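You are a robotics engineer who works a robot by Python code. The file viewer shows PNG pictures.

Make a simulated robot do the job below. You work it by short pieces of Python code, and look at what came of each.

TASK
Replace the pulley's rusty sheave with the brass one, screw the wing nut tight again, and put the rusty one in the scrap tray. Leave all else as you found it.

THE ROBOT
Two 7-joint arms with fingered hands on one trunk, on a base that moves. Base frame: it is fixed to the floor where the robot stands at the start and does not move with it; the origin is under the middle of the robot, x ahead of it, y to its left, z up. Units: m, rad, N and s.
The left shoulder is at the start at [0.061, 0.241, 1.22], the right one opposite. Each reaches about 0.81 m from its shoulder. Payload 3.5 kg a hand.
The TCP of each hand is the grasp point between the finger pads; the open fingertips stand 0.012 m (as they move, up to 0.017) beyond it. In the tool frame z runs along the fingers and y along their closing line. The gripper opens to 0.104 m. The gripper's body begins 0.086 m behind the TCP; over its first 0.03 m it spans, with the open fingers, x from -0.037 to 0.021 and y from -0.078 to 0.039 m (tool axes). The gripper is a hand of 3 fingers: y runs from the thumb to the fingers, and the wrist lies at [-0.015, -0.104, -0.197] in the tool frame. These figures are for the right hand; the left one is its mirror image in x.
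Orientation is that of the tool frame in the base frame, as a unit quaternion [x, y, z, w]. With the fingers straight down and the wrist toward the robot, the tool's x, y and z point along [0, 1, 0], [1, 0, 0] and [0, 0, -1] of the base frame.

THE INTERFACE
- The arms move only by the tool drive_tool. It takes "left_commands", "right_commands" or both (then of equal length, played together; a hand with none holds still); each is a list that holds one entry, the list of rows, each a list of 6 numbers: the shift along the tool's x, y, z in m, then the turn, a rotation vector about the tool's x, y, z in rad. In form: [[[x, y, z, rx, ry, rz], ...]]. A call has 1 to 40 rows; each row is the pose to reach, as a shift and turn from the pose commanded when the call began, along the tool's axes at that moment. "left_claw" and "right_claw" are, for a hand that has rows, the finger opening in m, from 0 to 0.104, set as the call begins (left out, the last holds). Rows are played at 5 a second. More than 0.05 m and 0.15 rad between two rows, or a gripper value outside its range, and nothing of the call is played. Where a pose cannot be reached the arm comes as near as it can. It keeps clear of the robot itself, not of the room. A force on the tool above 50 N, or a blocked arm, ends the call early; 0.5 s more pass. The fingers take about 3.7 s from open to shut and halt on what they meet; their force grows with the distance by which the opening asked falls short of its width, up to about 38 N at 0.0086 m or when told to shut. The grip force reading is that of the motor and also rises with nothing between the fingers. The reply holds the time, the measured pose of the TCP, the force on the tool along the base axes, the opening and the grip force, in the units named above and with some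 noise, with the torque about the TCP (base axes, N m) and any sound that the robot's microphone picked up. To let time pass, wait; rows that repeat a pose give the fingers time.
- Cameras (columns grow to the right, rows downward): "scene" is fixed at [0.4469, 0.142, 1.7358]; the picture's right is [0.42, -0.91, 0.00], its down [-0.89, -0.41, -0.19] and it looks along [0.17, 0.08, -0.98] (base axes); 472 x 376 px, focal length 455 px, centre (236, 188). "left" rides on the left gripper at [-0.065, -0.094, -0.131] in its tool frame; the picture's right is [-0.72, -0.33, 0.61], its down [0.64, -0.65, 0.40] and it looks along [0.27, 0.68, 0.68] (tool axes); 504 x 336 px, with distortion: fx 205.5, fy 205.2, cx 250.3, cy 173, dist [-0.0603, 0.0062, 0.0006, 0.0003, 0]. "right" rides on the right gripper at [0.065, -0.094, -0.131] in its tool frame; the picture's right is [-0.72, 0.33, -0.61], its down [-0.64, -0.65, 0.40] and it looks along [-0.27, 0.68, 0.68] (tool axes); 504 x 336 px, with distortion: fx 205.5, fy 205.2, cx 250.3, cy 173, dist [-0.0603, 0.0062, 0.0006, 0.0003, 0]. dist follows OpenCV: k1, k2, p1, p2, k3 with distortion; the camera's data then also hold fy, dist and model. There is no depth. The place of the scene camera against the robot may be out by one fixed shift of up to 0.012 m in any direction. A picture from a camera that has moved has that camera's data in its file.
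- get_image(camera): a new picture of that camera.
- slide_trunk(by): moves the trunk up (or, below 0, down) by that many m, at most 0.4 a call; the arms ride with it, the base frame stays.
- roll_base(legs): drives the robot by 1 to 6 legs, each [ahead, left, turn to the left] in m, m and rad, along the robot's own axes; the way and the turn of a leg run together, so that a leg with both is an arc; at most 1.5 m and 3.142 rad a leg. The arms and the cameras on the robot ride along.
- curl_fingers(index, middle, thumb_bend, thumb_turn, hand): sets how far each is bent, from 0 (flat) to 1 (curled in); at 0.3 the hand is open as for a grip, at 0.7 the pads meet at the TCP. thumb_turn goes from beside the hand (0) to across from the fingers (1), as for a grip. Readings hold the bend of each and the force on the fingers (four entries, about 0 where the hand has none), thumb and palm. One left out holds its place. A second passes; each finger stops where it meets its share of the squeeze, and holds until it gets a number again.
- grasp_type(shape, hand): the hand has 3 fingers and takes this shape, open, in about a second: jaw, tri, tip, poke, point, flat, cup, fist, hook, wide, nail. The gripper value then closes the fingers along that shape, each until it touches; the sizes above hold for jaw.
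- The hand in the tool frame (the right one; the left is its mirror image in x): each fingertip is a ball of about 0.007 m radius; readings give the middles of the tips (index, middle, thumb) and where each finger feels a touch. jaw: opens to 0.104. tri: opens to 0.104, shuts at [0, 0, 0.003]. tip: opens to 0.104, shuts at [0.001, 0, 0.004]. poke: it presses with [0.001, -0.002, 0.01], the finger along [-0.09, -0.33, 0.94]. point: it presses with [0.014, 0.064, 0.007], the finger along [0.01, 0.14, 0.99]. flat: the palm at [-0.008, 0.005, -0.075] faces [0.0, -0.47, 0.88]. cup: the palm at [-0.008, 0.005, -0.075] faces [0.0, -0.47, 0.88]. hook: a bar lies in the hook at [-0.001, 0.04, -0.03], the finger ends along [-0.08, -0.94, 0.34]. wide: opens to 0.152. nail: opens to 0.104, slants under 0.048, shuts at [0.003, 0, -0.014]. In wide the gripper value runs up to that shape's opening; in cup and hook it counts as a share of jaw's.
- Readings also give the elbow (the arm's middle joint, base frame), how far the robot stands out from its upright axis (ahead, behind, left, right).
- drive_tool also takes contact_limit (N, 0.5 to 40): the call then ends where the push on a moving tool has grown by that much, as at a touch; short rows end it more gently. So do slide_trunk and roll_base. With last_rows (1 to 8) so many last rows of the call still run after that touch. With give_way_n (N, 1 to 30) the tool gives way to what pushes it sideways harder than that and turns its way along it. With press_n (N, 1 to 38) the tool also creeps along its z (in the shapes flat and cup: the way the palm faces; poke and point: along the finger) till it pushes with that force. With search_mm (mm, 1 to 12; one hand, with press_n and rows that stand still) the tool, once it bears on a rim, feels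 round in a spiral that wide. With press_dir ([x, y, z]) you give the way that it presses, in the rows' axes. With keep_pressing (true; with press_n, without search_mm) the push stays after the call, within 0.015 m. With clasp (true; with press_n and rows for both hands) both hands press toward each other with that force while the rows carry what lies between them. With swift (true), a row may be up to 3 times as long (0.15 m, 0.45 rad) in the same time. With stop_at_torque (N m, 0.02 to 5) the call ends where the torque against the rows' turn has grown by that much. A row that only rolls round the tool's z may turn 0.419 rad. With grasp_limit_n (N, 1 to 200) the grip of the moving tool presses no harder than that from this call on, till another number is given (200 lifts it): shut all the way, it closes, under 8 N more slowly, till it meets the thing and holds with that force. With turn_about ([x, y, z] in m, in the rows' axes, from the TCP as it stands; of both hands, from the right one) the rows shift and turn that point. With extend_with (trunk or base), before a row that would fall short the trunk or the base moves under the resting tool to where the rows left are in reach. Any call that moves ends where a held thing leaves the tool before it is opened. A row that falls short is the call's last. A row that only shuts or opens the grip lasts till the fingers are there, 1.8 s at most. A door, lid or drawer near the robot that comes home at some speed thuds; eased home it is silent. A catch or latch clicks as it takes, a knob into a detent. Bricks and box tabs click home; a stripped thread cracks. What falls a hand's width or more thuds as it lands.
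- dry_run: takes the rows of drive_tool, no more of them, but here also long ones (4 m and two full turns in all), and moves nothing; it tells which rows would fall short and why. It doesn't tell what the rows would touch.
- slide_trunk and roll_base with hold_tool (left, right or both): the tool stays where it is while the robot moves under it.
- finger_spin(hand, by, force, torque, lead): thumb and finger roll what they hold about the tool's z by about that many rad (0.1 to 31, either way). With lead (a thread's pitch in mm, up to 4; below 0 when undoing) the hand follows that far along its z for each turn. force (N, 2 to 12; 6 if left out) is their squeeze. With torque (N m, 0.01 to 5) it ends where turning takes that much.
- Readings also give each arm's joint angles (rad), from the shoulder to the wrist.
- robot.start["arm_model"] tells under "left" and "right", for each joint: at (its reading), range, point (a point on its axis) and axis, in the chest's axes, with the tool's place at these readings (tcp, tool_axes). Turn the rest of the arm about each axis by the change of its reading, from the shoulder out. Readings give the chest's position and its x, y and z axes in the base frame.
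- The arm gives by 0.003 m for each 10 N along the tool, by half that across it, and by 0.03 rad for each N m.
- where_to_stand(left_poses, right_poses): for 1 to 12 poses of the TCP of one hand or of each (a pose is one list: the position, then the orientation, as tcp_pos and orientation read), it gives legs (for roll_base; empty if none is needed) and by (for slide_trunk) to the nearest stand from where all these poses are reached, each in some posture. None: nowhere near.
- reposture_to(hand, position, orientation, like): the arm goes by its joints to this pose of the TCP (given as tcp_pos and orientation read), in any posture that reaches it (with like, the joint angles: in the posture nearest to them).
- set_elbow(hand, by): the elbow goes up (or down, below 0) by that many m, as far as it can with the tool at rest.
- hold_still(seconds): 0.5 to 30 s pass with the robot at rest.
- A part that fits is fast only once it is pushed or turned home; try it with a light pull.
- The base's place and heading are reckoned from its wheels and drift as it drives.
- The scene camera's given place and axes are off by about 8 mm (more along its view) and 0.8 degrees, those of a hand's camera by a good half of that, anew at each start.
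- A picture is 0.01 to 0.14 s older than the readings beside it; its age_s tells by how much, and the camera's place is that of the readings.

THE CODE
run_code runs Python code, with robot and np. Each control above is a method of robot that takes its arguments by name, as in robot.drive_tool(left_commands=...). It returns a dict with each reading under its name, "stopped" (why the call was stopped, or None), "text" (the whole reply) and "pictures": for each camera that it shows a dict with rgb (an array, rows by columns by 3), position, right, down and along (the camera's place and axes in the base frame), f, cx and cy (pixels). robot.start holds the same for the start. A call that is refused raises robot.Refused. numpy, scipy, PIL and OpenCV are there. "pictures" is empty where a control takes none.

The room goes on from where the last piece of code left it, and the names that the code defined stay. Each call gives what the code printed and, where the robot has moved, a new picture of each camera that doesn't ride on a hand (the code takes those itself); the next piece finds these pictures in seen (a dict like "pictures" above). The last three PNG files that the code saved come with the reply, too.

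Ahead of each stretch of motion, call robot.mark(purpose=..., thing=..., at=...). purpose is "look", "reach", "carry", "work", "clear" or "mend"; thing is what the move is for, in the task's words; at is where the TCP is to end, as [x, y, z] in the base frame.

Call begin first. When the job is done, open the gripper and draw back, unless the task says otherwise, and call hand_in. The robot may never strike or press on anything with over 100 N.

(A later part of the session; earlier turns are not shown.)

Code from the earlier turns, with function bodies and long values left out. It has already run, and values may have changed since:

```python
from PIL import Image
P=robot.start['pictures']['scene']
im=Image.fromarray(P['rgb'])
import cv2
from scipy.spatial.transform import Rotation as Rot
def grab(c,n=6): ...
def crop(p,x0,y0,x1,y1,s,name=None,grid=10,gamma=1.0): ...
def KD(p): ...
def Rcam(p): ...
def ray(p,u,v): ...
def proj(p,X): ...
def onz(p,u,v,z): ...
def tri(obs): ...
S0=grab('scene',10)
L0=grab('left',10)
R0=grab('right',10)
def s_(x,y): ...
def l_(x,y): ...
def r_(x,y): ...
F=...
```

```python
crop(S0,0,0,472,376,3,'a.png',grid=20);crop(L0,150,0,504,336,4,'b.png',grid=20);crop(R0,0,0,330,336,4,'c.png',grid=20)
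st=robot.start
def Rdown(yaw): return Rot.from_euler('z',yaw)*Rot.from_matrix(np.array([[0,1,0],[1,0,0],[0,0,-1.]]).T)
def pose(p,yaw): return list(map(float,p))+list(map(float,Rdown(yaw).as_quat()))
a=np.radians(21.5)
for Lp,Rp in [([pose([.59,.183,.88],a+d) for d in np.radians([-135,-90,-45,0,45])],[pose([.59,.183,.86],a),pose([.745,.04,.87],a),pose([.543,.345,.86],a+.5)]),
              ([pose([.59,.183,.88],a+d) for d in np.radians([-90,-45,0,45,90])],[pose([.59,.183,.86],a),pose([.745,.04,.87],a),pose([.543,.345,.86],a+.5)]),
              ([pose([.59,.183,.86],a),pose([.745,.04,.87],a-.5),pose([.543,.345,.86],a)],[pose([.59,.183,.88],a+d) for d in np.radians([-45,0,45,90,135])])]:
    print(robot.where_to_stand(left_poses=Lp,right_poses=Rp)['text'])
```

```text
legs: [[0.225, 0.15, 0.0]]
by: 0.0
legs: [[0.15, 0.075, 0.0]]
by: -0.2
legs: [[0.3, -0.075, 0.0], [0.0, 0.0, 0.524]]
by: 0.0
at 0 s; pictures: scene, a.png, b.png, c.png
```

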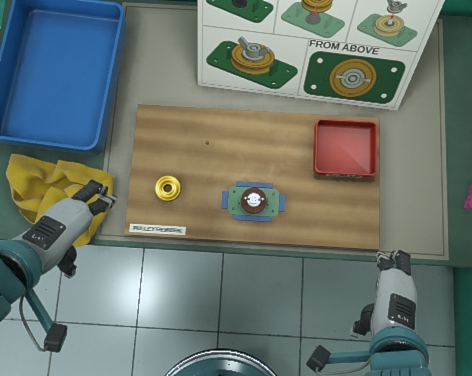

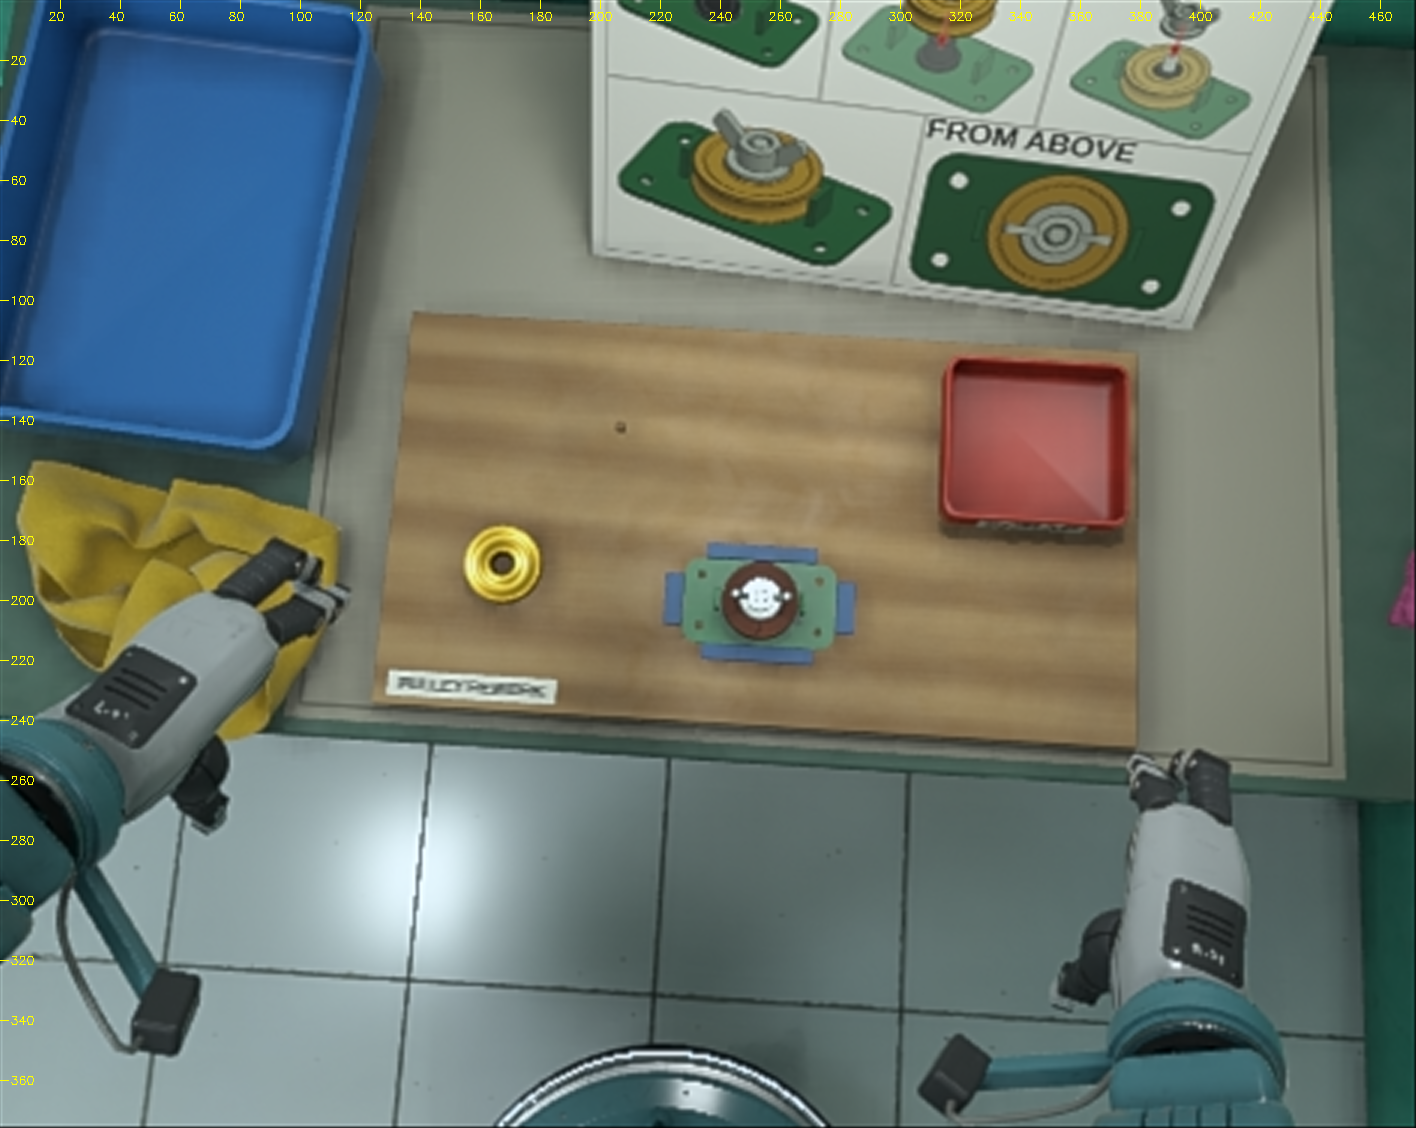

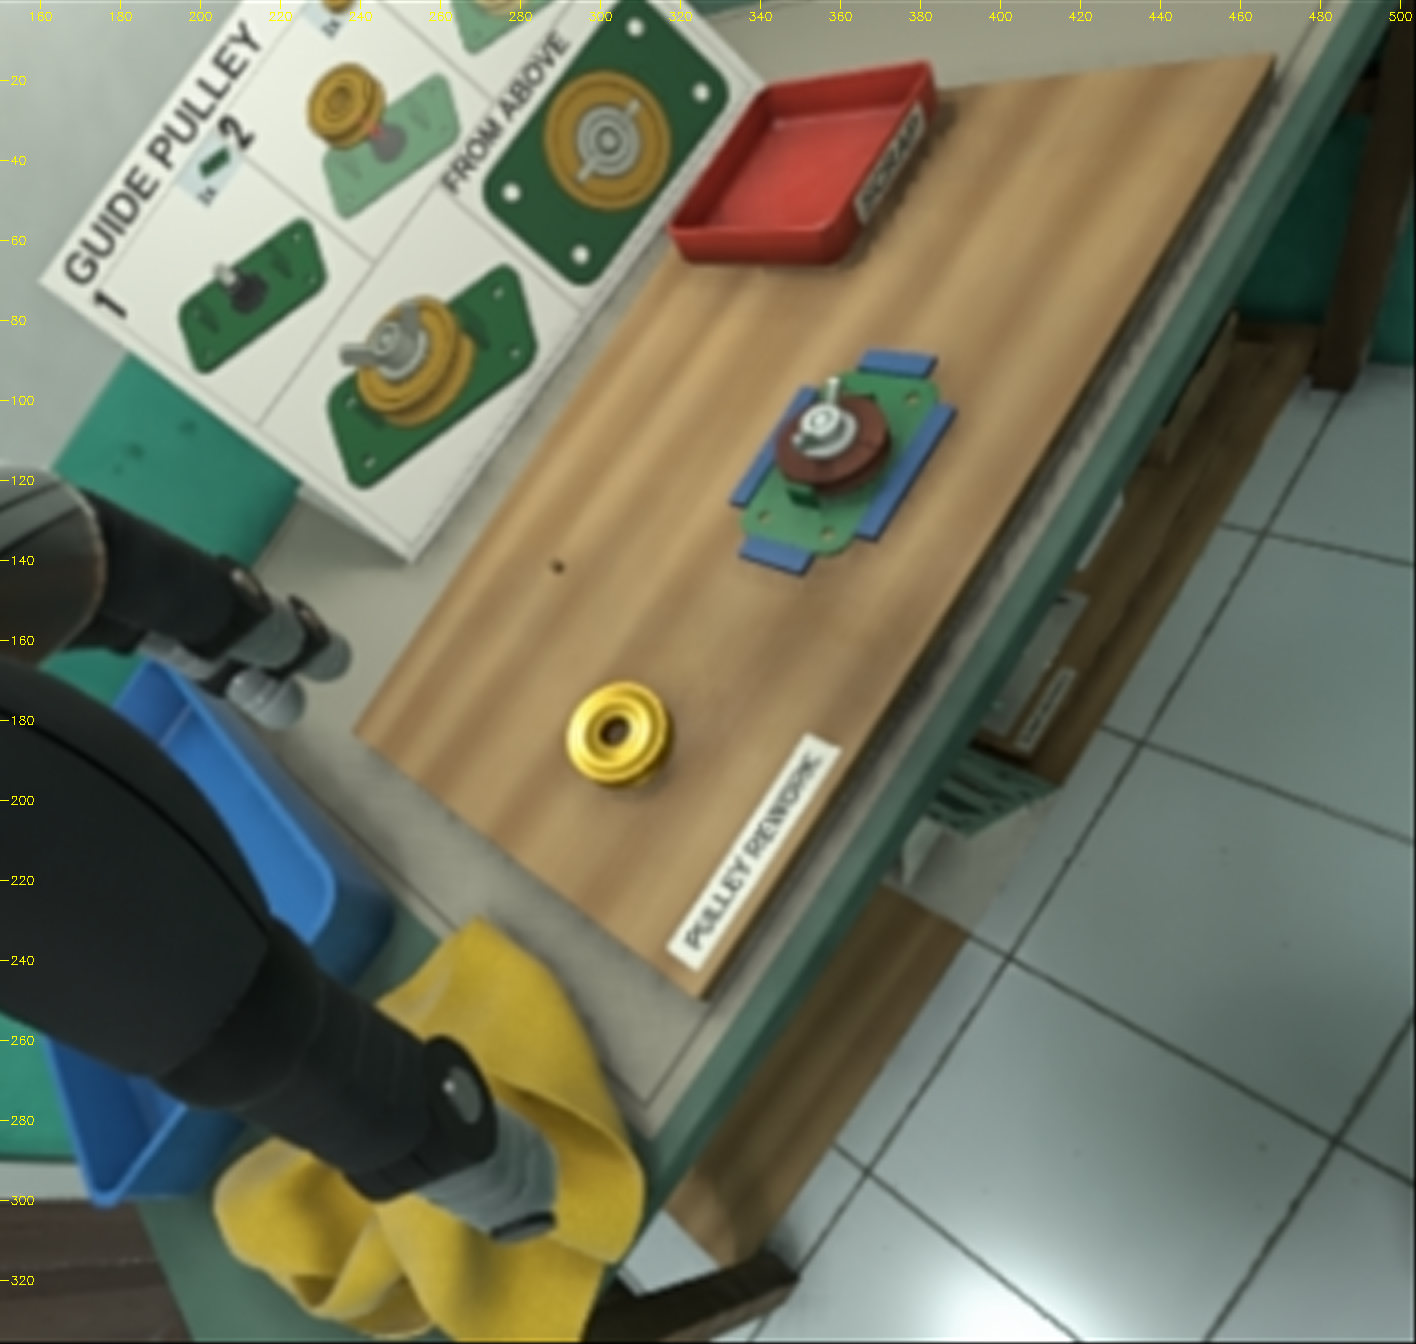

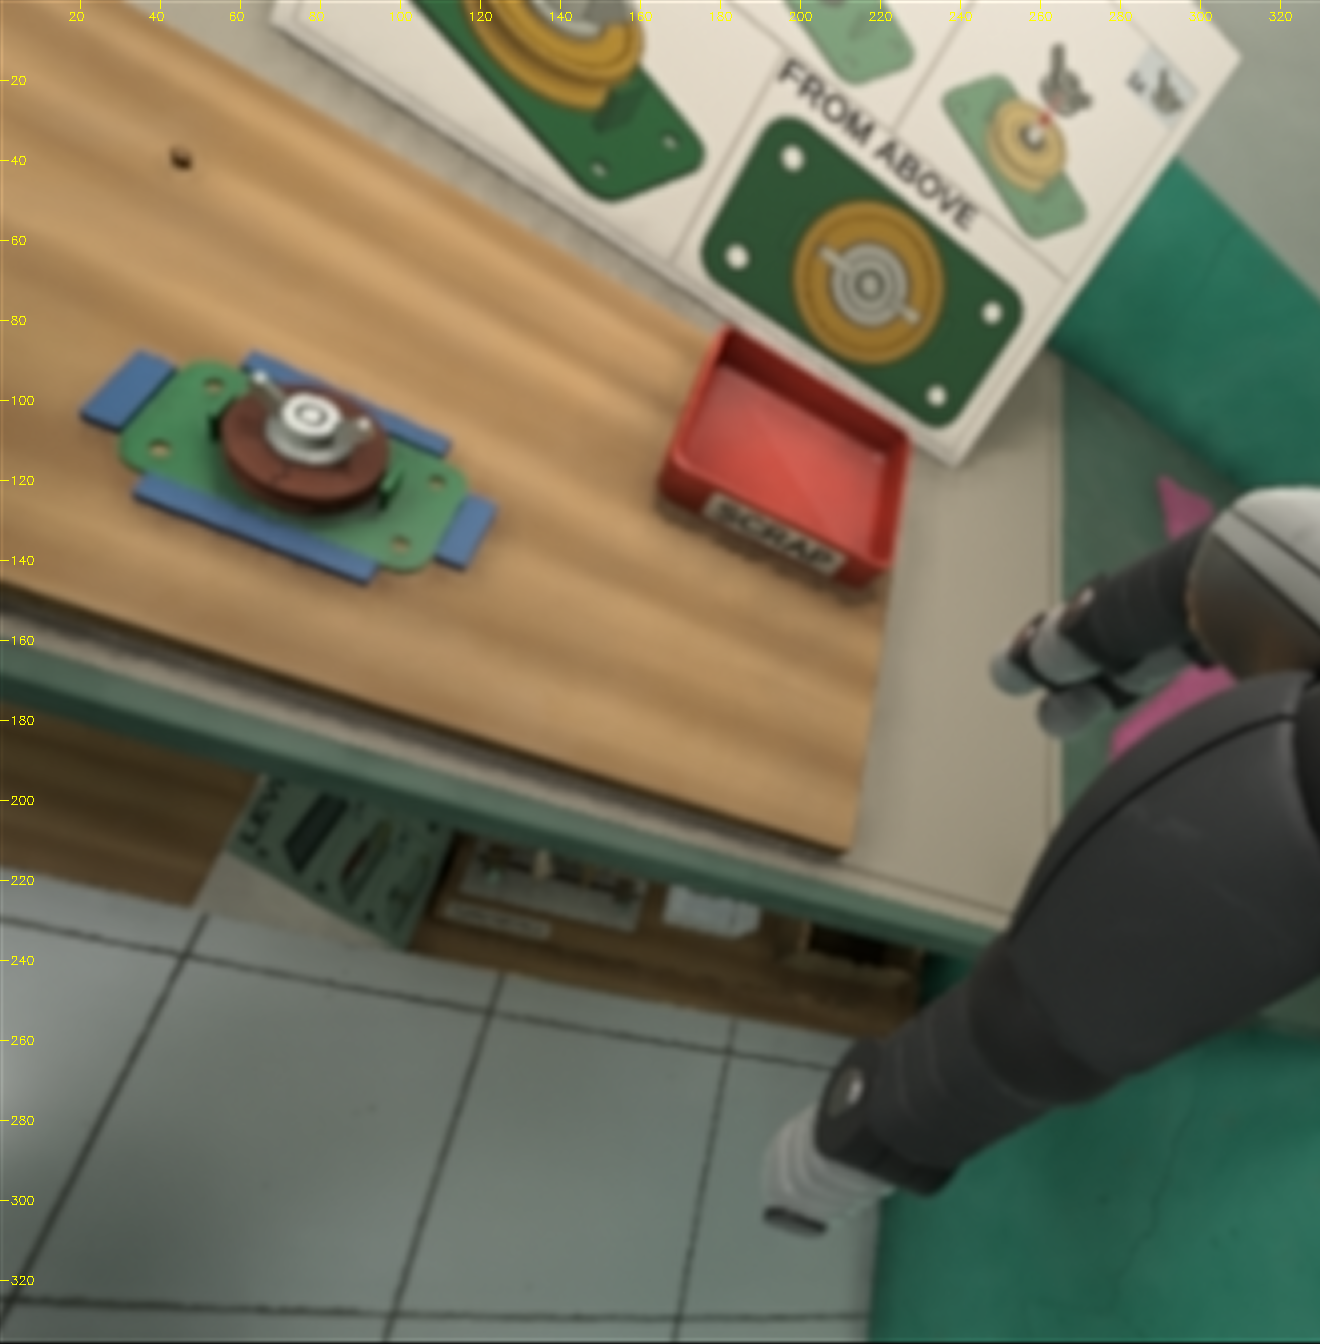

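```python
from scipy.optimize import least_squares
AM=robot.start['arm_model']
def fk(h,q,full=False):
    m=AM[h];R=np.eye(3);t=np.zeros(3);pts=[];axs=[]
    for i in range(7):
        ax=np.array(m['axis'][i]);ax=ax/np.linalg.norm(ax);p=np.array(m['point'][i])
        pts.append(R@p+t);axs.append(R@ax)
        Ri=cv2.Rodrigues(ax*(q[i]-m['at'][i]))[0]
        t=R@(p-Ri@p)+t;R=R@Ri
    P=R@np.array(m['tcp'])+t;Rt=R@np.array(m['tool_axes']).T
    return (P,Rt,pts,axs) if full else (P,Rt)
C0=np.array(st['chest position']);CR0=np.array(st['chest axes']).T
for h in ['left','right']:
    P,Rt=fk(h,st[h+'_joint angles']);print(C0+CR0@P,(CR0@Rt).round(2))
def ik(h,P,Rt,q0,it=60):
    q=np.array(q0,float);lo,hi=np.array(AM[h]['range']).T;lo=lo+.03;hi=hi-.03
    for k in range(it):
        p,R,pts,axs=fk(h,q,True)
        e=np.r_[P-p,0.2*Rot.from_matrix(Rt@R.T).as_rotvec()]
        J=np.array([np.r_[np.cross(axs[i],p-pts[i]),0.2*axs[i]] for i in range(7)]).T
        Ji=J.T@np.linalg.inv(J@J.T+1e-4*np.eye(6))
        u=(q-(lo+hi)/2)/((hi-lo)/2)
        dq=Ji@e+((np.eye(7)-Ji@J)@(-0.1*u**5) if k<it//2 else 0)
        dq*=min(1,0.3/(np.abs(dq).max()+1e-9))
        q=np.clip(q+dq,lo,hi)
    return q,np.linalg.norm(e)
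def ikb(h,p,yaw,q0,base=(0,0,0),dz=0):
    Rb=Rot.from_euler('z',base[2]).as_matrix()
    Cw=Rb@C0+np.array([base[0],base[1],dz]);CRw=Rb@CR0
    return ik(h,CRw.T@(np.array(p)-Cw),CRw.T@Rdown(yaw).as_matrix(),q0,30)
def yawrange(h,p,base,dz=0):
    y0=np.degrees(base[2])+(-20 if h=='left' else 20);y0=round(y0/10)*10
    q,e=ikb(h,p,np.radians(y0),st[h+'_joint angles'],base,dz);q,e=ikb(h,p,np.radians(y0),q,base,dz)
    if e>1e-3: return None
    out=[]
    for s in(-10,10):
        y=y0;qq=q
        while abs(y-y0)<200:
            qq,e=ikb(h,p,np.radians(y+s),qq,base,dz)
            if e>1e-3:break
            y+=s
        out.append(y)
    return out
for base in [(0,0,0),(0,0,.375),(0.1,0.04,.375),(0.15,0.06,.375),(0.16,0.0,.375),(0.15,0.08,0.1),(0.15,0.06,0.2)]:
  for dz in (0,-0.1):
    print(base,dz,'L nut',yawrange('left',[.59,.183,.88],base,dz),'R nut',yawrange('right',[.59,.183,.86],base,dz),'R tray',yawrange('right',[.745,.04,.87],base,dz),'R brass',yawrange('right',[.543,.345,.86],base,dz),'L tray',yawrange('left',[.745,.04,.87],base,dz))
print(onz(S0,220,349,0.3),onz(S0,220,252,0.84),onz(S0,300,257,0.84),onz(S0,140,247,0.84))
```

```text
[0.41723117 0.37075199 1.06996404] [[-0.  1.  0.]
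 [ 1.  0.  0.]
 [ 0.  0. -1.]]
[ 0.51215325 -0.03972315  1.03048803] [[-0.  1. -0.]
 [ 1.  0. -0.]
 [-0. -0. -1.]]
(0, 0, 0) 0 L nut [-100, 100] R nut None R tray None R brass None L tray None
(0, 0, 0) -0.1 L nut [-110, 110] R nut None R tray None R brass None L tray None
(0, 0, 0.375) 0 L nut [-50, 50] R nut [-30, 100] R tray [-20, 40] R brass None L tray None
(0, 0, 0.375) -0.1 L nut [-50, 50] R nut [-40, 110] R tray [-30, 60] R brass [40, 60] L tray None
(0.1, 0.04, 0.375) 0 L nut [-100, 80] R nut [-30, 160] R tray [-80, 110] R brass [10, 120] L tray None
(0.1, 0.04, 0.375) -0.1 L nut [-110, 90] R nut [-90, 180] R tray [-90, 120] R brass [0, 130] L tray None
(0.15, 0.06, 0.375) 0 L nut [-130, 50] R nut [-40, 240] R tray [-120, 140] R brass [0, 140] L tray None
(0.15, 0.06, 0.375) -0.1 L nut [-150, 100] R nut [-70, 240] R tray [-120, 160] R brass [-10, 150] L tray None
(0.16, 0.0, 0.375) 0 L nut [-160, 50] R nut [-20, 180] R tray [-60, 140] R brass [30, 120] L tray None
(0.16, 0.0, 0.375) -0.1 L nut [-160, 120] R nut [-80, 200] R tray [-100, 150] R brass [20, 130] L tray [-50, 0]
(0.15, 0.08, 0.1) 0 L nut [-210, 30] R nut [-30, 160] R tray [-80, 100] R brass [30, 100] L tray [-60, 10]
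(0.15, 0.08, 0.1) -0.1 L nut [-210, 100] R nut [-60, 170] R tray [-90, 110] R brass [30, 110] L tray [-70, 20]
(0.15, 0.06, 0.2) 0 L nut [-210, 30] R nut [-30, 170] R tray [-90, 110] R brass [30, 110] L tray [-50, 0]
(0.15, 0.06, 0.2) -0.1 L nut [-190, 110] R nut [-80, 190] R tray [-100, 130] R brass [20, 120] L tray [-60, 10]
[0.22519599 0.09283478 0.3       ] [0.47212725 0.18809674 0.84      ] [0.52870162 0.04244356 0.84      ] [0.4153233  0.33434099 0.84      ]
at 0 s; pictures: none, as the robot has not moved
```

```python
def s3(x,y): return (x/3,y/3)
def l4(x,y): return (150+x/4,y/4)
def r4(x,y): return (x/4,y/4)
def blob(p,uv,r=3.5,sign=1):
    g=p['rgb'].mean(2)*sign;u,v=uv
    for k in range(6):
        P_=cv2.getRectSubPix(g.astype(np.float32),(15,15),(float(u),float(v)))
        yy,xx=np.mgrid[-7:8,-7:8];rr=np.hypot(xx,yy)
        bg=np.median(P_[(rr>r)&(rr<r+1.5)]);w=np.clip(P_-bg-0.25*(P_[rr<=r].max()-bg),0,None)*(rr<=r)
        u+=(w*xx).sum()/w.sum();v+=(w*yy).sum()/w.sum()
    return (u,v)
G={'c1':(s3(959,180),l4(511,192),r4(792,157)),'c2':(s3(1181,208),l4(635,27),r4(992,313)),'c3':(s3(1151,286),l4(701,92),r4(937,395)),'c4':(s3(940,260),l4(581,255),r4(737,257))}
for k,v in G.items(): F[k]=tuple(blob(p,o,4) for p,o in zip([S0,L0,R0],v))
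F['knot']=tuple(blob(p,o,3.5,-1) for p,o in zip([S0,L0,R0],F['knot']))
F['c5']=tuple(blob(p,o,2.5) for p,o in zip([S0,L0,R0],(s3(821,248),l4(515,353),r4(599,169))))
F['c6']=tuple(blob(p,o,2.5) for p,o in zip([S0,L0,R0],(s3(863,211),l4(498,292),r4(670,142))))
F['B_nr']=(s3(1136,746),l4(1273,55),r4(849,849))
F['B_fl']=(s3(413,311),l4(354,731),None)
F['B_nl']=(s3(374,701),l4(700,997),None)
F['t1']=(s3(653,994),l4(1009,958),r4(187,956))
F['t2']=(s3(902,1011),l4(1141,743),r4(492,1011))
F['t3']=(s3(411,976),l4(869,1173),None)
F['t1']=(s3(653,994),l4(1336,1141),r4(14,1300))
F['t2']=(s3(902,1011),None,r4(390,1315))
del F['t3']
def corr(p,d):
    q=dict(p);R=Rcam(p);q['position']=p['position']+R@d[:3];R=R@Rot.from_rotvec(d[3:]).as_matrix()
    q['right'],q['down'],q['along']=R.T;return q
keys=list(F);V=[S0,L0,R0]
X0=np.array([tri([(p,*o) for p,o in zip(V,F[k]) if o])[0] for k in keys])
sig=np.array([[.008,.008,.012,.009,.009,.009],[.003,.003,.003,.005,.005,.005],[.003,.003,.003,.005,.005,.005]])
def res(x):
    d=x[:18].reshape(3,6);X=x[18:].reshape(-1,3);r=[(d/sig).ravel()]
    for j in range(3):
        idx=[i for i,k in enumerate(keys) if F[k][j]]
        r.append(((proj(corr(V[j],d[j]),X[idx])-np.array([F[keys[i]][j] for i in idx]))/0.4).ravel())
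    z=lambda ks:np.array([X[keys.index(k),2] for k in ks])
    r.append(z(['t1','t2'])/.002);zb=z(['B_nr','B_fl','B_nl']);r.append((zb-zb.mean())/.0005)
    return np.concatenate(r)
o=least_squares(res,np.r_[np.zeros(18),X0.ravel()],loss='soft_l1')
D0=o.x[:18].reshape(3,6);XW=dict(zip(keys,o.x[18:].reshape(-1,3)));print(o.cost,D0.round(4))
for k in keys: print(k,XW[k].round(4))
Sc,Lc,Rc=[corr(V[j],D0[j]) for j in range(3)]
pts=np.array([XW['c%d'%i] for i in range(1,7)]);c=pts.mean(0);n=np.linalg.svd(pts-c)[2][2];n*=np.sign(n[2])
ex=np.cross([0,0,1],n);ex/=np.linalg.norm(ex);ey=np.cross(n,ex);print('card',c,n)
def oncard(p,uv):
    o_,d=ray(p,*uv);return o_+d*((c-o_)@n)/(d@n)
print('card top',oncard(Lc,l4(40,282)),oncard(Rc,r4(1241,57)),'bottom',oncard(Lc,l4(412,562)),oncard(Rc,r4(955,465)))
gx,gy=np.meshgrid(np.arange(-.26,.16,.0003),np.arange(.2,-.09,-.0003))
W=c+gx[...,None]*ex+gy[...,None]*ey
for p,nm in[(Sc,'a.png'),(Lc,'b.png')]:
    uv=proj(p,W.reshape(-1,3)).reshape(*gx.shape,2).astype(np.float32)
    Image.fromarray(np.clip(cv2.remap(p['rgb'].astype(np.float32),uv[...,0],uv[...,1],cv2.INTER_LANCZOS4),0,255).astype(np.uint8)).save(nm)
```

```text
12.098973285366235 [[-0.0085 -0.0063  0.0065  0.0012 -0.0046 -0.0001]
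 [ 0.0034  0.0013  0.0027 -0.0027  0.0044  0.0038]
 [ 0.0059 -0.0009 -0.0038  0.0051  0.0011  0.0004]]
hFL [0.5931 0.228  0.8472]
hNL [0.5616 0.2157 0.8467]
hNR [0.5901 0.1437 0.8465]
hFR [0.6213 0.1561 0.8472]
wL [0.5858 0.2007 0.8841]
wR [0.5977 0.1708 0.8837]
top [0.5914 0.1857 0.877 ]
brass [0.5437 0.348  0.8584]
knot [0.6611 0.3196 0.8468]
bl_nl [0.5529 0.2366 0.8488]
bl_fl [0.5844 0.2493 0.8491]
bn_l [0.5427 0.2051 0.848 ]
bn_r [0.5693 0.1382 0.8479]
br_n [0.5981 0.1219 0.8494]
br_f [0.6297 0.1341 0.8488]
c1 [0.883  0.1805 0.9181]
c2 [0.9246 0.0447 0.9177]
c3 [0.8952 0.0358 0.864 ]
c4 [0.8535 0.1715 0.8642]
c5 [0.8279 0.2485 0.8608]
c6 [0.8509 0.2304 0.8897]
B_nr [ 0.6092 -0.0739  0.8411]
B_fl [0.6782 0.486  0.8412]
B_nl [0.428  0.3871 0.8411]
t1 [ 2.342e-01  1.332e-01 -1.000e-04]
t2 [ 3.424e-01 -1.462e-01  1.000e-04]
card [0.87252056 0.15191444 0.88575785] [-0.82982657 -0.25497947  0.49636008]
card top [0.9100952  0.43643286 1.09473273] [1.03249354 0.03825093 1.09481569] bottom [0.76902466 0.39424623 0.83721645] [ 0.89145194 -0.00356454  0.83753845]
at 0 s; pictures: a.png, b.png
```

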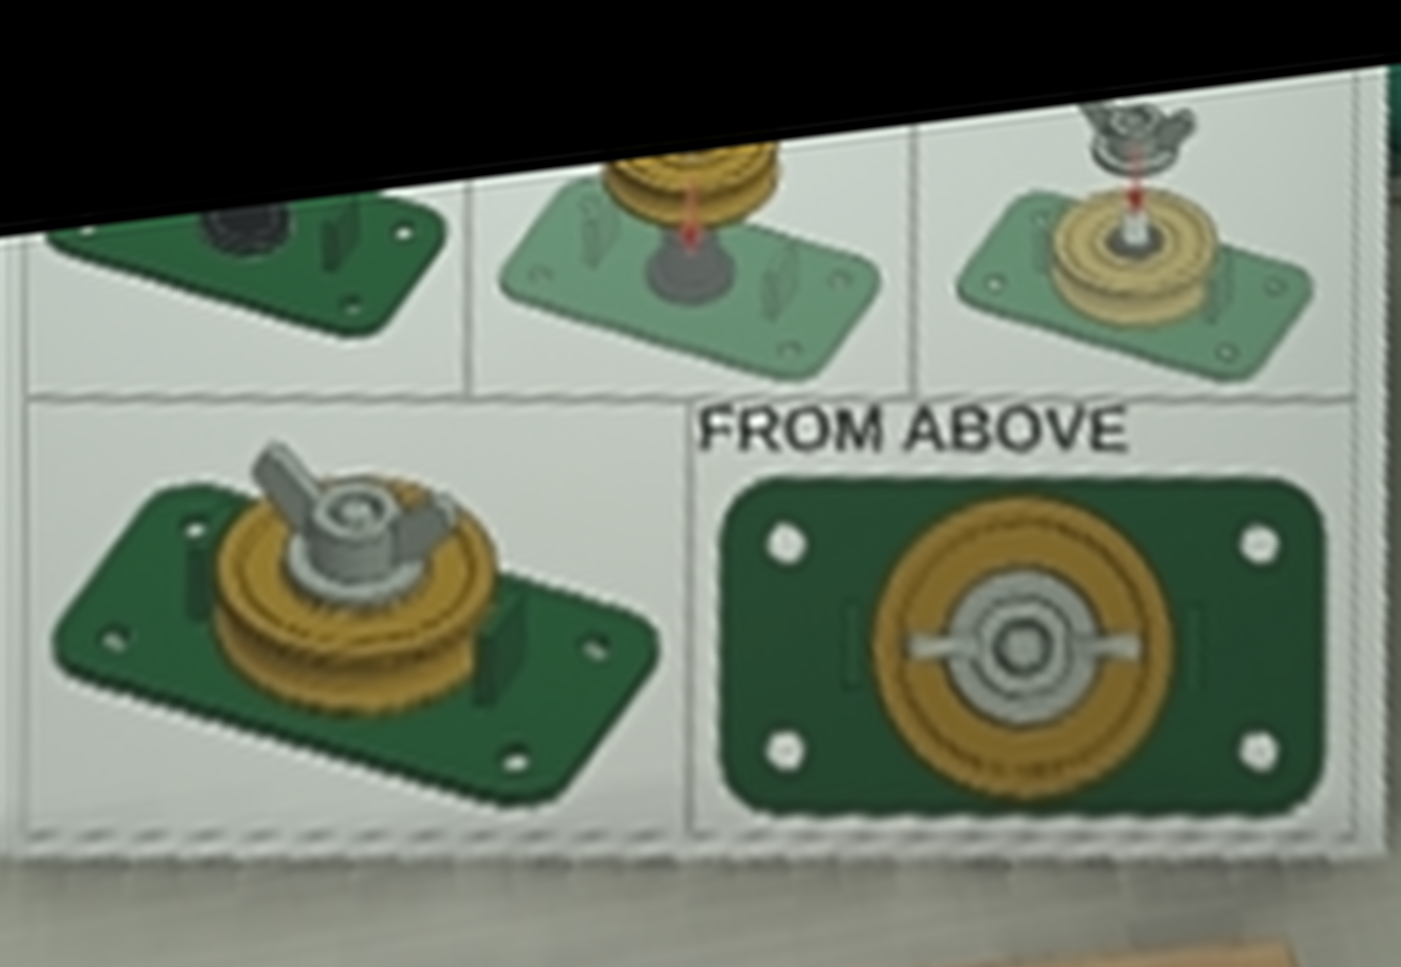

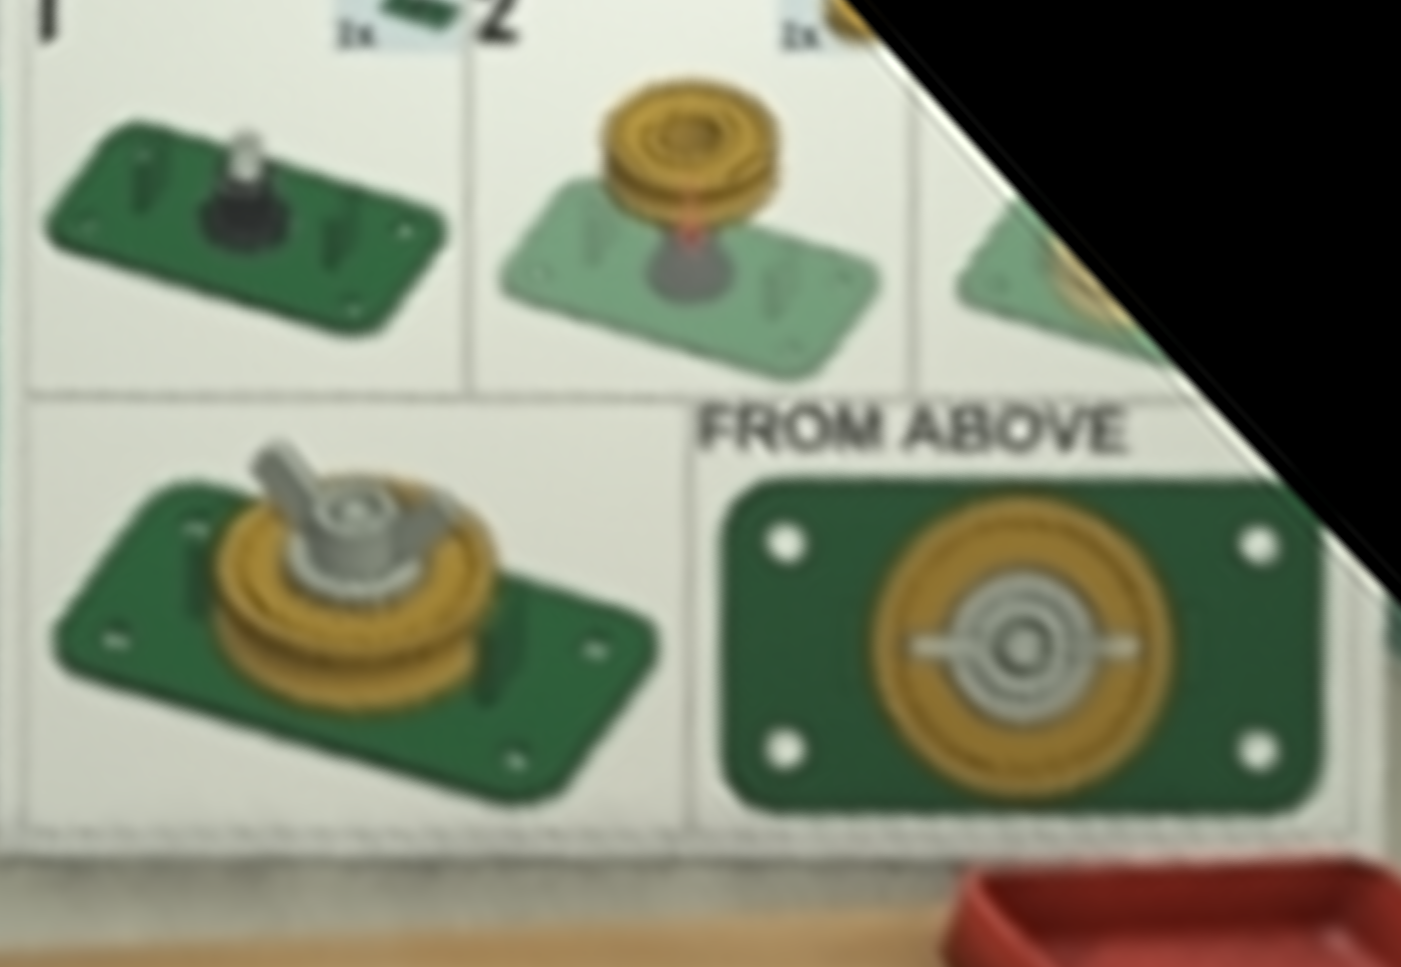

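```python
print('tray',[onz(Sc,*s3(*u),0.873).round(3) for u in [(950,358),(1130,365),(1128,527),(942,520)]], tri([(Sc,*s3(951,361)),(Lc,*l4(672,228)),(Rc,*r4(728,329))]))
for base in [(0.16,0.04,0.0),(0.16,0.03,0.15),(0.17,0.01,0.2),(0.17,0.0,0.3),(0.14,0.03,0.15)]:
  for dz in (0,-0.08):
    print(base,dz,'clear %.3f'%(0.508-.24-base[0]*.93-base[1]*.367),'R nut',yawrange('right',[.591,.186,.88],base,dz),'L pul',yawrange('left',[.591,.186,.86],base,dz),'L tray',yawrange('left',[.73,.05,.90],base,dz),yawrange('left',[.73,.05,.86],base,dz),'L brass',yawrange('left',[.543,.345,.855],base,dz))
```

```text
tray [array([0.789, 0.138, 0.873]), array([0.834, 0.029, 0.873]), array([ 0.732, -0.01 ,  0.873]), array([0.686, 0.1  , 0.873])] (array([0.78630997, 0.13567522, 0.87428072]), [0.0012, 0.0007, 0.0005])
(0.16, 0.04, 0.0) 0 clear 0.105 R nut [-20, 130] L pul [-220, 70] L tray [-100, 70] [-100, 60] L brass [-220, 110]
(0.16, 0.04, 0.0) -0.08 clear 0.105 R nut [-20, 140] L pul [-220, 80] L tray [-110, 70] [-110, 70] L brass [-220, 0]
(0.16, 0.03, 0.15) 0 clear 0.108 R nut [-20, 150] L pul [-210, 40] L tray [-80, 40] [-80, 40] L brass [-210, 110]
(0.16, 0.03, 0.15) -0.08 clear 0.108 R nut [-40, 160] L pul [-210, 90] L tray [-90, 50] [-90, 50] L brass [-210, 50]
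(0.17, 0.01, 0.2) 0 clear 0.106 R nut [-20, 160] L pul [-210, 80] L tray [-80, 50] [-80, 40] L brass [-210, 110]
(0.17, 0.01, 0.2) -0.08 clear 0.106 R nut [-40, 170] L pul [-210, 100] L tray [-90, 50] [-90, 50] L brass [-210, 50]
(0.17, 0.0, 0.3) 0 clear 0.110 R nut [-10, 170] L pul [-200, 50] L tray [-70, 30] [-70, 30] L brass [-200, 110]
(0.17, 0.0, 0.3) -0.08 clear 0.110 R nut [-60, 180] L pul [-200, 110] L tray [-80, 40] [-80, 40] L brass [-200, 110]
(0.14, 0.03, 0.15) 0 clear 0.127 R nut [-40, 140] L pul [-210, 40] L tray [-70, 40] [-70, 30] L brass [-210, 110]
(0.14, 0.03, 0.15) -0.08 clear 0.127 R nut [-40, 150] L pul [-210, 100] L tray [-80, 40] [-80, 40] L brass [-210, 100]
at 0 s; pictures: none, as the robot has not moved
```

```python
def show(r,h):
    print(r.get('stopped'),'| t',r['t'],{k:r.get(h+'_'+k) for k in ['tcp_pos','contact_force','moment','finger_gap','grip_force','finger forces','fingertips']})
robot.mark(purpose='reach',thing='wing nut',at=[0.67,0.11,0.95])
r=robot.roll_base(legs=[[0.169,-0.022,0.3]]);print(r['text'])
if r['stopped'] is None:
    R1=grab('right');L1=grab('left');r1=r
    r=robot.slide_trunk(by=-0.08);print(r['text'])
    R2=grab('right');L2=grab('left');r2=r
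    crop(R2,0,0,504,336,2,'a.png',grid=20);crop(L2,0,0,504,336,2,'b.png',grid=20)
```

```text
t: 1.8
left_tcp_pos: [0.459, 0.4814, 1.0702]
left_orientation: [0.594, 0.805, 0.0, 0.001]
left_contact_force: [-0.4, 0.0, 0.2]
left_moment: [-0.01, 0.01, 0.03]
left_finger_gap: 0.1036
left_grip_force: 0.1
left_shape: jaw
left_bend: [0.3, 0.3, 0.3, 0.97]
left_finger forces: [0.0, 0.0, 0.0, 0.0, 0.1, 0.0]
left_fingertips: [[-0.0059, 0.0586, 0.0027], [0.011, 0.0582, 0.0044], [-0.0001, -0.0591, 0.0022]]
left_joint angles: [0.391, 1.124, 0.161, 2.285, 1.101, -1.667, 0.571]
left_elbow: [0.1355, 0.5291, 1.1061]
right_tcp_pos: [0.6712, 0.1152, 1.0302]
right_orientation: [0.594, 0.805, 0.0, 0.0]
right_contact_force: [1.7, 0.6, -0.2]
right_moment: [0.0, 0.02, 0.0]
right_finger_gap: 0.1039
right_grip_force: 0.1
right_shape: jaw
right_bend: [0.3, 0.3, 0.3, 0.97]
right_finger forces: [0.0, 0.1, 0.0, 0.0, 0.0, 0.0]
right_fingertips: [[0.0062, 0.0572, 0.0025], [-0.0106, 0.0588, 0.0037], [-0.0003, -0.0591, 0.0015]]
right_joint angles: [0.937, -0.007, -0.649, 1.859, 0.112, -2.0, 0.688]
right_elbow: [0.5196, -0.1173, 1.0285]
trunk travel left (down, up): [-0.316, 0.438]
robot x, y, heading: [0.1692, 0.0032, 0.301]
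stands out: [0.589, 0.24, 0.591, 0.304]
chest position: [0.2092, 0.0159, 1.2228]
chest axes: [[0.949, 0.2936, -0.1153], [-0.2956, 0.9553, 0.0], [0.1101, 0.0341, 0.9933]]
t: 3.3
left_tcp_pos: [0.4594, 0.4806, 0.9902]
left_orientation: [0.594, 0.805, 0.002, 0.0]
left_contact_force: [0.0, 0.6, -0.6]
left_moment: [0.01, -0.01, -0.05]
left_finger_gap: 0.1036
left_grip_force: 0.1
left_shape: jaw
left_bend: [0.3, 0.3, 0.3, 0.97]
left_finger forces: [0.0, 0.0, 0.0, 0.0, 0.1, 0.0]
left_fingertips: [[-0.0059, 0.0586, 0.0027], [0.011, 0.0582, 0.0044], [-0.0001, -0.0591, 0.0022]]
left_joint angles: [0.246, 1.199, 0.356, 2.368, 1.168, -1.613, 0.618]
left_elbow: [0.1276, 0.5409, 1.0399]
right_tcp_pos: [0.6718, 0.1171, 0.9517]
right_orientation: [0.593, 0.806, 0.001, 0.0]
right_contact_force: [0.6, 0.0, 0.3]
right_moment: [0.02, -0.01, 0.0]
right_finger_gap: 0.1039
right_grip_force: 0.1
right_shape: jaw
right_bend: [0.3, 0.3, 0.3, 0.97]
right_finger forces: [0.0, 0.1, 0.1, 0.0, 0.0, 0.1]
right_fingertips: [[0.0062, 0.0572, 0.0025], [-0.0106, 0.0588, 0.0037], [-0.0003, -0.0591, 0.0015]]
right_joint angles: [1.141, 0.168, -0.862, 1.957, 0.38, -2.009, 0.99]
right_elbow: [0.5791, -0.1536, 0.9797]
trunk travel left (down, up): [-0.236, 0.518]
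robot x, y, heading: [0.172, 0.002, 0.3]
stands out: [0.589, 0.24, 0.6, 0.338]
chest position: [0.2333, 0.0229, 1.1434]
chest axes: [[0.939, 0.2909, -0.1836], [-0.296, 0.9552, 0.0001], [0.1754, 0.0543, 0.983]]
at 3 s; pictures: scene, a.png, b.png
```

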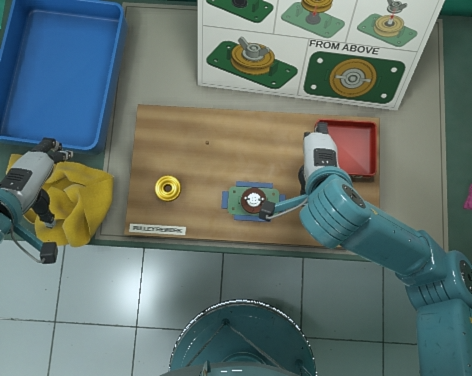

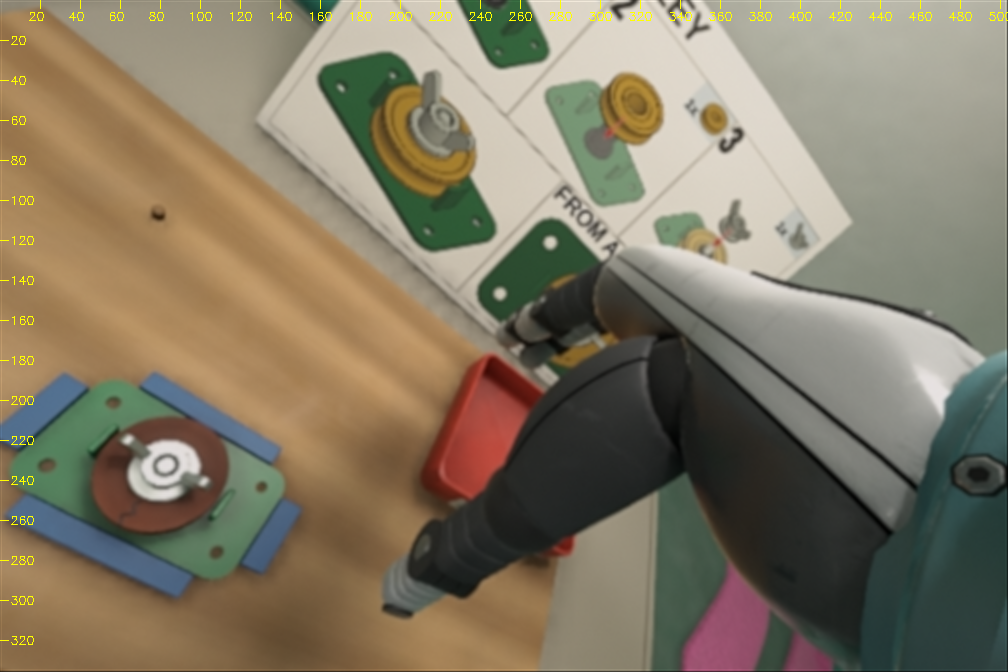

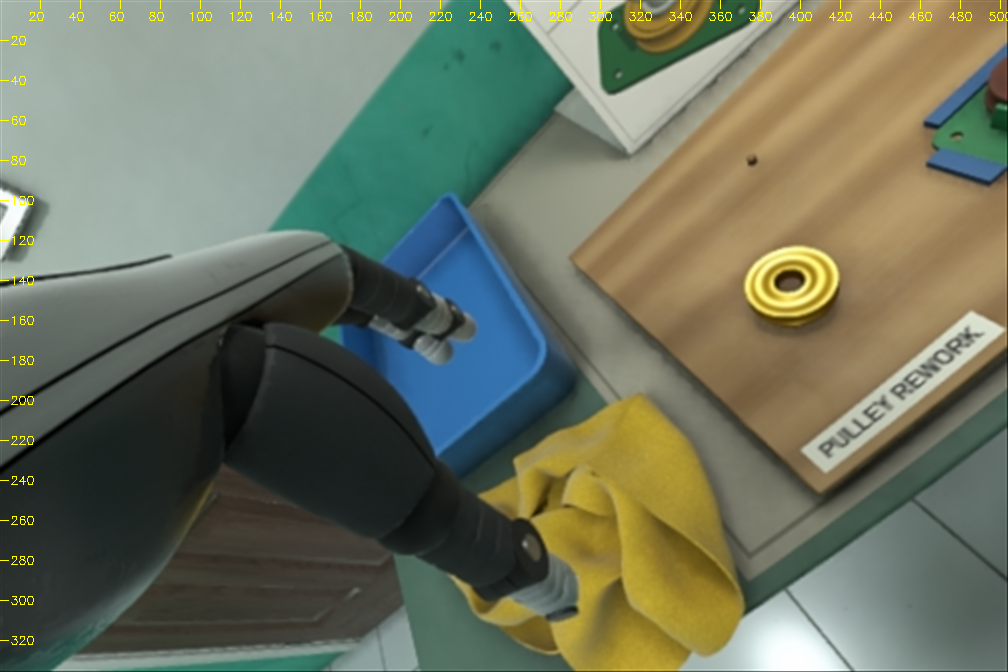

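```python
ps=[robot.get_image(camera='right') for i in range(5)]
print(ps[0].keys());print(np.array([p['pictures']['right']['position'] for p in ps]),np.array([p['pictures']['right']['along'] for p in ps]))
def circ(c,r,n=60):
    t=np.linspace(0,2*np.pi,n);return np.array(c)+np.c_[r*np.cos(t),r*np.sin(t),0*t]
def over(p,c3,half,s,name,pts=(),gamma=1.0):
    u,v=proj(p,c3)[0];x0,y0=int(u-half),int(v-half)
    o=crop(p,x0,y0,x0+2*half,y0+2*half,s,None,gamma=gamma)
    for X in pts:
        for a,b in proj(p,X): cv2.circle(o,(int(round((a-x0)*s)),int(round((b-y0)*s))),1,(255,0,255),-1)
    if name: Image.fromarray(o).save(name)
    print(name,'origin',x0,y0,'scale',s);return o
allX=np.array(list(XW.values()))
over(corr(R2,D0[2]),XW['top'],75,7,'a.png',[allX]);over(corr(R1,D0[2]),XW['top'],60,8,'b.png',[allX]);over(corr(L2,D0[1]),XW['brass']+[0.03,-.04,0],90,6,'c.png',[allX]);
```

```text
dict_keys(['stopped', 'text', 'taken', 'pictures'])
[[0.5621 0.1509 1.0828]
 [0.5621 0.1509 1.0828]
 [0.5621 0.1509 1.0828]
 [0.5621 0.1509 1.0828]
 [0.5621 0.1509 1.0828]] [[ 0.7347 -0.0532 -0.6763]
 [ 0.7347 -0.0532 -0.6763]
 [ 0.7347 -0.0532 -0.6763]
 [ 0.7347 -0.0532 -0.6763]
 [ 0.7347 -0.0532 -0.6763]]
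a.png origin 8 151 scale 7
b.png origin 20 181 scale 8
c.png origin 323 16 scale 6
at 3 s; pictures: a.png, b.png, c.png
```

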